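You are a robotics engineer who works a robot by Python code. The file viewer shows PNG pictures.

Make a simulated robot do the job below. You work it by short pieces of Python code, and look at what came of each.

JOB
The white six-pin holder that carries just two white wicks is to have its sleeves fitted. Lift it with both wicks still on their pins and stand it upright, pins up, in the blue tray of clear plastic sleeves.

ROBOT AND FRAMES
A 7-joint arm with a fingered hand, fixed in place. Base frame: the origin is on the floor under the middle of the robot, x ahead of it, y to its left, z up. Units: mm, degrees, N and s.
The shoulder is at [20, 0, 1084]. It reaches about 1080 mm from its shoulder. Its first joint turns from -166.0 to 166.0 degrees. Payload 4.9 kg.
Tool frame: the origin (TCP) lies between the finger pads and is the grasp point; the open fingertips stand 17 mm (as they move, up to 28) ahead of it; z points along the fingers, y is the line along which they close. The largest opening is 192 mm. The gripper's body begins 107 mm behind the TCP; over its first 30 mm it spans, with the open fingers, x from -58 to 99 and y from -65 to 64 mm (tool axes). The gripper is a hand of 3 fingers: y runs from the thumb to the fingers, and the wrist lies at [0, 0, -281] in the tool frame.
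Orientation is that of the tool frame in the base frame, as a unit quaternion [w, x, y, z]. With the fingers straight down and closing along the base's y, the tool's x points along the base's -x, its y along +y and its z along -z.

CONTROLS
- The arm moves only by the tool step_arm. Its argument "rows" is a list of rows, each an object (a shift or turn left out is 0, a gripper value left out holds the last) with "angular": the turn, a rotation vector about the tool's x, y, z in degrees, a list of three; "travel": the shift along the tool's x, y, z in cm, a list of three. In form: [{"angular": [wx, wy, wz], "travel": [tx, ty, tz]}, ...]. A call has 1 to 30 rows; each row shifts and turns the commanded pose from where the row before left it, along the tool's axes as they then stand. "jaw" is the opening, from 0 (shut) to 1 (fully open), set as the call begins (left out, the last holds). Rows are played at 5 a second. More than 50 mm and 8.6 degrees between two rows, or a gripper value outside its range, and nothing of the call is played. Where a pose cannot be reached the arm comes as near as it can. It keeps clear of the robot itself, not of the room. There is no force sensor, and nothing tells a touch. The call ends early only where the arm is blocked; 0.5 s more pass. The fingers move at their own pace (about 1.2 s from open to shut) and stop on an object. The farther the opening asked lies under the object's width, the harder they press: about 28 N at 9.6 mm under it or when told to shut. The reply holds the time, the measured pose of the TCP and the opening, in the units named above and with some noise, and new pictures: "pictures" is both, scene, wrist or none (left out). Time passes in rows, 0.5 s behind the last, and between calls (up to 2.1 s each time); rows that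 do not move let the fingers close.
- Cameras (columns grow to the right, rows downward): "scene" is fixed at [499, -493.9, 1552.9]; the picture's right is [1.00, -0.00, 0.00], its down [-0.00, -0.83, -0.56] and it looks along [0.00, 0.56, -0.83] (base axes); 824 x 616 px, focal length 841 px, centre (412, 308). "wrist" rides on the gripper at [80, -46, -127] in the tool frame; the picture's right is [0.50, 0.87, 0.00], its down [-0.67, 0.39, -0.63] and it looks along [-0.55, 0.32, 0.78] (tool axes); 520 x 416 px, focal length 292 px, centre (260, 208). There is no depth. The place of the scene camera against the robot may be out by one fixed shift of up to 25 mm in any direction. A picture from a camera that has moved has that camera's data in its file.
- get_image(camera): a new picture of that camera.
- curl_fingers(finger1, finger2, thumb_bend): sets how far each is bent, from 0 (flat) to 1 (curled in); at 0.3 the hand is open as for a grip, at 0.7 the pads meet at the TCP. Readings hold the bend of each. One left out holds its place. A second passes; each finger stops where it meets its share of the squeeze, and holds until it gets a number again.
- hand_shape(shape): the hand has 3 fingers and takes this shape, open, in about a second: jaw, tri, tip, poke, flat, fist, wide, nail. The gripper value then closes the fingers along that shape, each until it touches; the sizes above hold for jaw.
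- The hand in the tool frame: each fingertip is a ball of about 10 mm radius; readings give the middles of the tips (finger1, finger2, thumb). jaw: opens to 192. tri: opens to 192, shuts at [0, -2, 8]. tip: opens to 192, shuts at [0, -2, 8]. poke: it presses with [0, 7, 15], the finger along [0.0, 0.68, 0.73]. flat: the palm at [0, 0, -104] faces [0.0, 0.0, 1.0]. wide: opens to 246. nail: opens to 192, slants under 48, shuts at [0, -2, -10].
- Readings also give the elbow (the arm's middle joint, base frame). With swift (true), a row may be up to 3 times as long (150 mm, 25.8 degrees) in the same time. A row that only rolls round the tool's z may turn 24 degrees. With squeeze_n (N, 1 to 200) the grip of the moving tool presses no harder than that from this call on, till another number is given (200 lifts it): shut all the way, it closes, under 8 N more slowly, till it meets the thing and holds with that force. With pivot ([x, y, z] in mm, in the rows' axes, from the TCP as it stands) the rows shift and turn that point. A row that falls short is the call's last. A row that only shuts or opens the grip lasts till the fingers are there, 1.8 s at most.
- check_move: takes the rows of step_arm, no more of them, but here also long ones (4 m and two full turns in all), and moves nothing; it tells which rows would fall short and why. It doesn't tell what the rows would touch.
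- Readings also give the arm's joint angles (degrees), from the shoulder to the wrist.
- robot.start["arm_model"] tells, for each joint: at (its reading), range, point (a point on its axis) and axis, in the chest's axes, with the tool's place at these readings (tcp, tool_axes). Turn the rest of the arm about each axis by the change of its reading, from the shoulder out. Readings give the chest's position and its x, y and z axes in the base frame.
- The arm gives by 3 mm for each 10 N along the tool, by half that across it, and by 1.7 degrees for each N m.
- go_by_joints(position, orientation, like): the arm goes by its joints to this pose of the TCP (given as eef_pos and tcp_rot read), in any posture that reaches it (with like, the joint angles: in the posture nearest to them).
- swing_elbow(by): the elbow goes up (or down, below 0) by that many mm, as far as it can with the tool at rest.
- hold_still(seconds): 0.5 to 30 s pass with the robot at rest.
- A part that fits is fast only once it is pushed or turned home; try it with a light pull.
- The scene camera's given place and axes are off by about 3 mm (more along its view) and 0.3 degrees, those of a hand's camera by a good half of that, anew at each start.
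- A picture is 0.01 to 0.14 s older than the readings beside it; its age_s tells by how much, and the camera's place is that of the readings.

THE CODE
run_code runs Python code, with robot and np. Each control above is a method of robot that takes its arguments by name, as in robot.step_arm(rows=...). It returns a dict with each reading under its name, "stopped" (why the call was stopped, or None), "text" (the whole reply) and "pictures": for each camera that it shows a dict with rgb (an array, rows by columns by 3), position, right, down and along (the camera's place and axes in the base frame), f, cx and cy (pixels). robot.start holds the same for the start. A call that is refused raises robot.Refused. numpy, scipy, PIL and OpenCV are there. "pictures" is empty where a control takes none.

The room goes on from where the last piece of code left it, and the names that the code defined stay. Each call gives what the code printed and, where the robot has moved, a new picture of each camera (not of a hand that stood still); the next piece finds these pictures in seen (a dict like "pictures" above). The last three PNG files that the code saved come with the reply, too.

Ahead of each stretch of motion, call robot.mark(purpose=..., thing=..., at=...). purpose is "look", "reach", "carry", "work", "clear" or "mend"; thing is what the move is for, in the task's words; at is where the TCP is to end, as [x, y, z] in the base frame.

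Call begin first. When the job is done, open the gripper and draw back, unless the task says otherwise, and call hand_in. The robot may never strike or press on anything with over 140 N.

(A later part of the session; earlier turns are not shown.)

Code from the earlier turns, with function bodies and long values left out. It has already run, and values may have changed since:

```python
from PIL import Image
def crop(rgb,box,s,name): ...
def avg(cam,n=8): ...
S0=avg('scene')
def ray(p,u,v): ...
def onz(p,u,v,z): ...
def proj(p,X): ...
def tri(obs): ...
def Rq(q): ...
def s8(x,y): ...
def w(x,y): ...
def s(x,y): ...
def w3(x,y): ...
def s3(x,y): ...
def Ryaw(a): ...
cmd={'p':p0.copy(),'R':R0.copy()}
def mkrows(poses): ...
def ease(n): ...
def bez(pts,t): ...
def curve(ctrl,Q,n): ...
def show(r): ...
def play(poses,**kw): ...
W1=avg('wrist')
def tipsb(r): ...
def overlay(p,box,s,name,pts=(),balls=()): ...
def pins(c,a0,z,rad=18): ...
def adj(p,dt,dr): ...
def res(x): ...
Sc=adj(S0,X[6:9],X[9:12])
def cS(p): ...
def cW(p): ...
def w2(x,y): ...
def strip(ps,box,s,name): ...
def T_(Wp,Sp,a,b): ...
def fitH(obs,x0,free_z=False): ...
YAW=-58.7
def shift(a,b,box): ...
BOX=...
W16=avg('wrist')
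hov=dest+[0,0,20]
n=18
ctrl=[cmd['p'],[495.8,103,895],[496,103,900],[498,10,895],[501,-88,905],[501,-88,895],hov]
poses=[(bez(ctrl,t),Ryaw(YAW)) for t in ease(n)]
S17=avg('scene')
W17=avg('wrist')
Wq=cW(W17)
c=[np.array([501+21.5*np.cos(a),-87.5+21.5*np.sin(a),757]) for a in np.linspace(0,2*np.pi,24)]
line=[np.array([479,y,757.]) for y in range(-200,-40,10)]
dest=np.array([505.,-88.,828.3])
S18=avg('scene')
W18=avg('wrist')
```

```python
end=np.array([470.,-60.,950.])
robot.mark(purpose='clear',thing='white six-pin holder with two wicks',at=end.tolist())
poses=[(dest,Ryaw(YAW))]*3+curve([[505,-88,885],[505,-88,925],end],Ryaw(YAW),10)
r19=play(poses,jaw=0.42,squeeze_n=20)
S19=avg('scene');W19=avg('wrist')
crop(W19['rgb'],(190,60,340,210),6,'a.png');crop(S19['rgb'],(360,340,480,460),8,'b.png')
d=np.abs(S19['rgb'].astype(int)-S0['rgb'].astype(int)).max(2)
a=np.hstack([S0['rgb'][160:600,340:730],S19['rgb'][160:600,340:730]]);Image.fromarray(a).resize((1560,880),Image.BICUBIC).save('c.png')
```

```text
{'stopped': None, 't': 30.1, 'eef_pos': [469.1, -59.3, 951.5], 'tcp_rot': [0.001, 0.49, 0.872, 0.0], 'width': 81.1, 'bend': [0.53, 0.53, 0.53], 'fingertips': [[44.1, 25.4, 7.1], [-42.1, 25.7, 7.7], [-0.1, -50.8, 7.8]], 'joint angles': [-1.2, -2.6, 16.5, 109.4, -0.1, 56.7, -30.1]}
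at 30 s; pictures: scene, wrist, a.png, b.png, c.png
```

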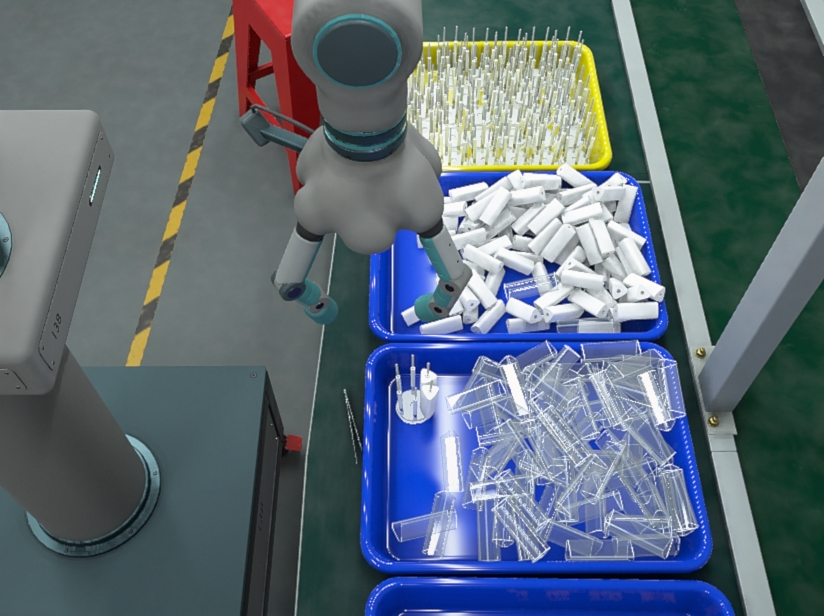

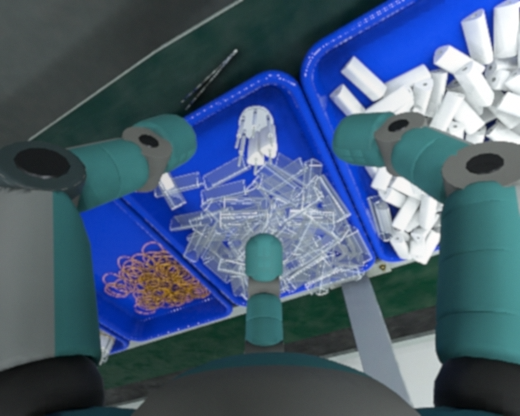

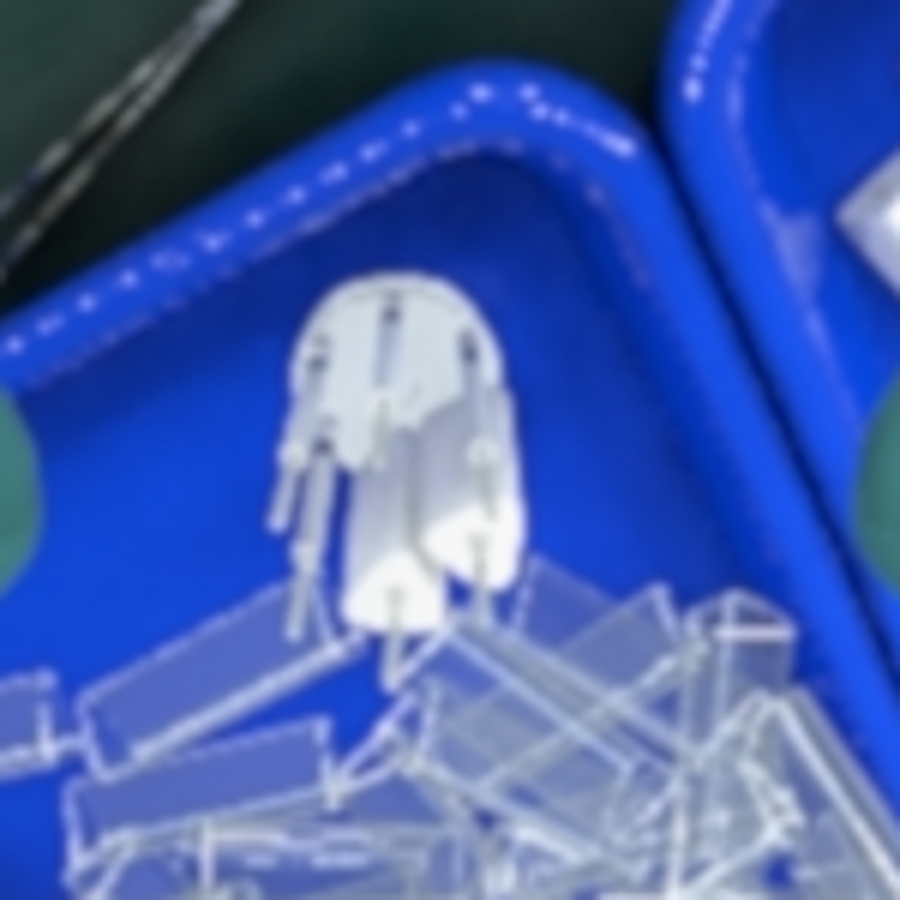

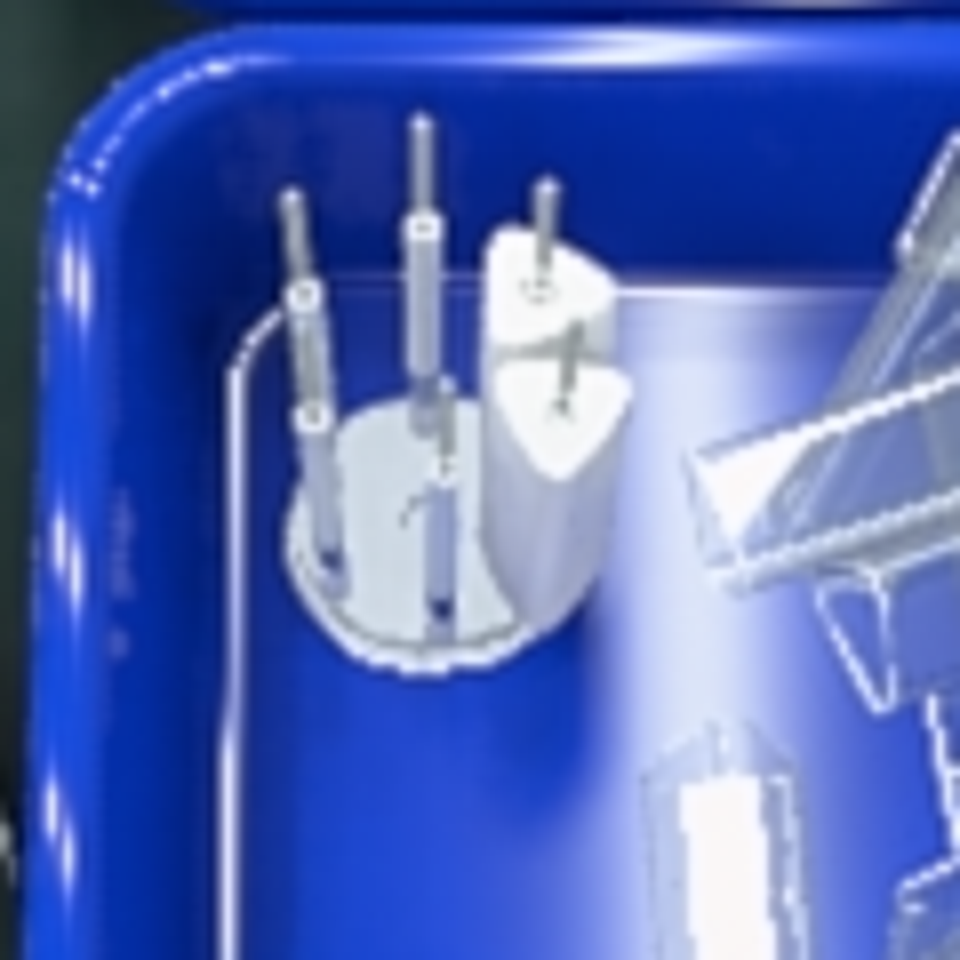

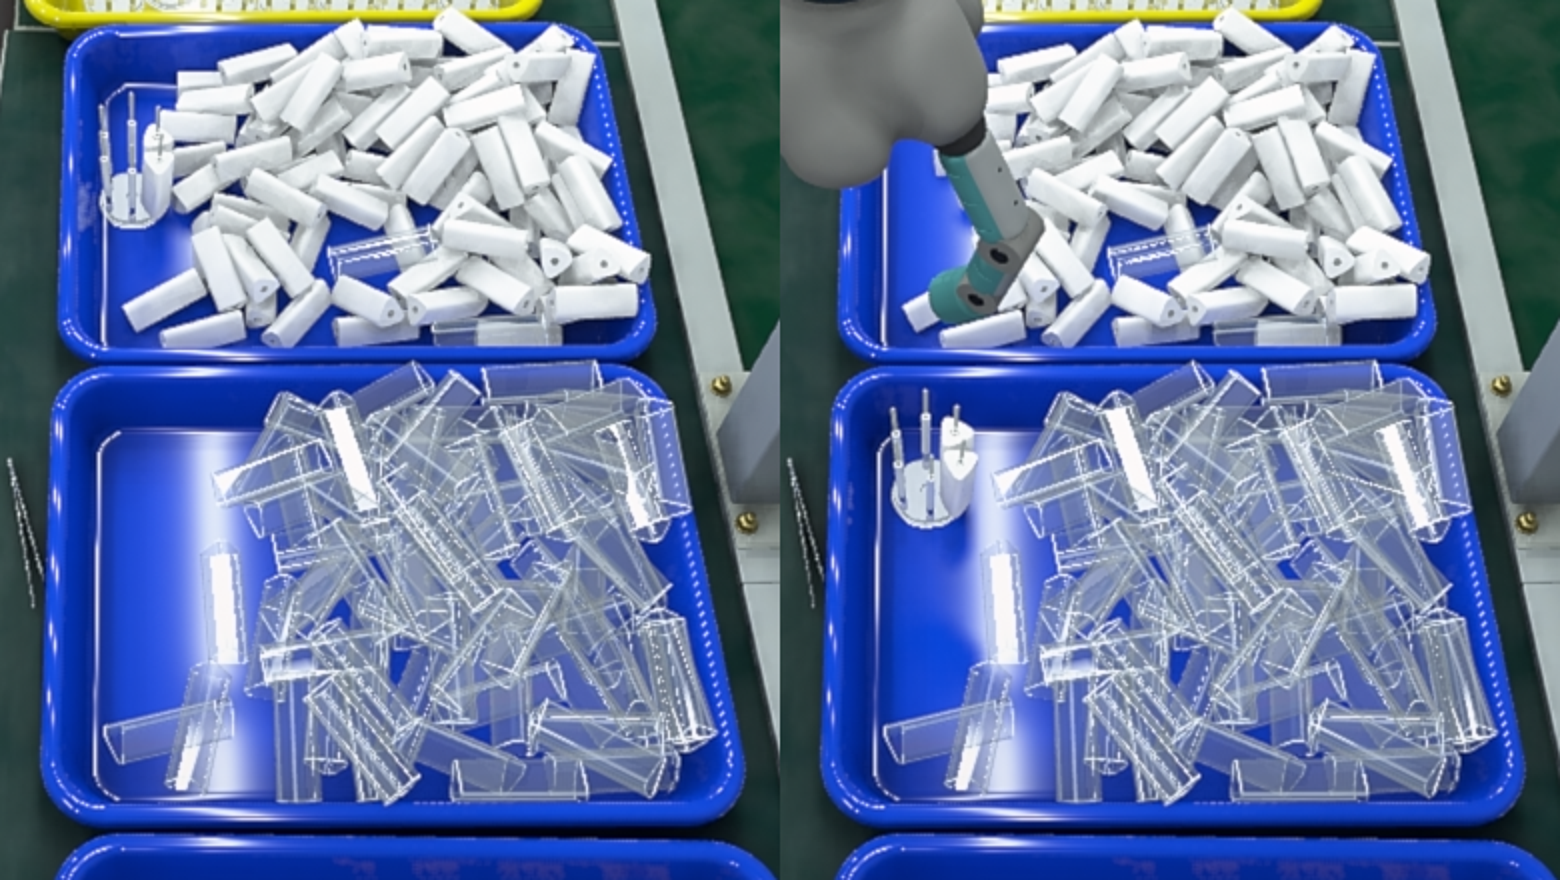

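Request:
hand_in()

```text
Handed in.
```

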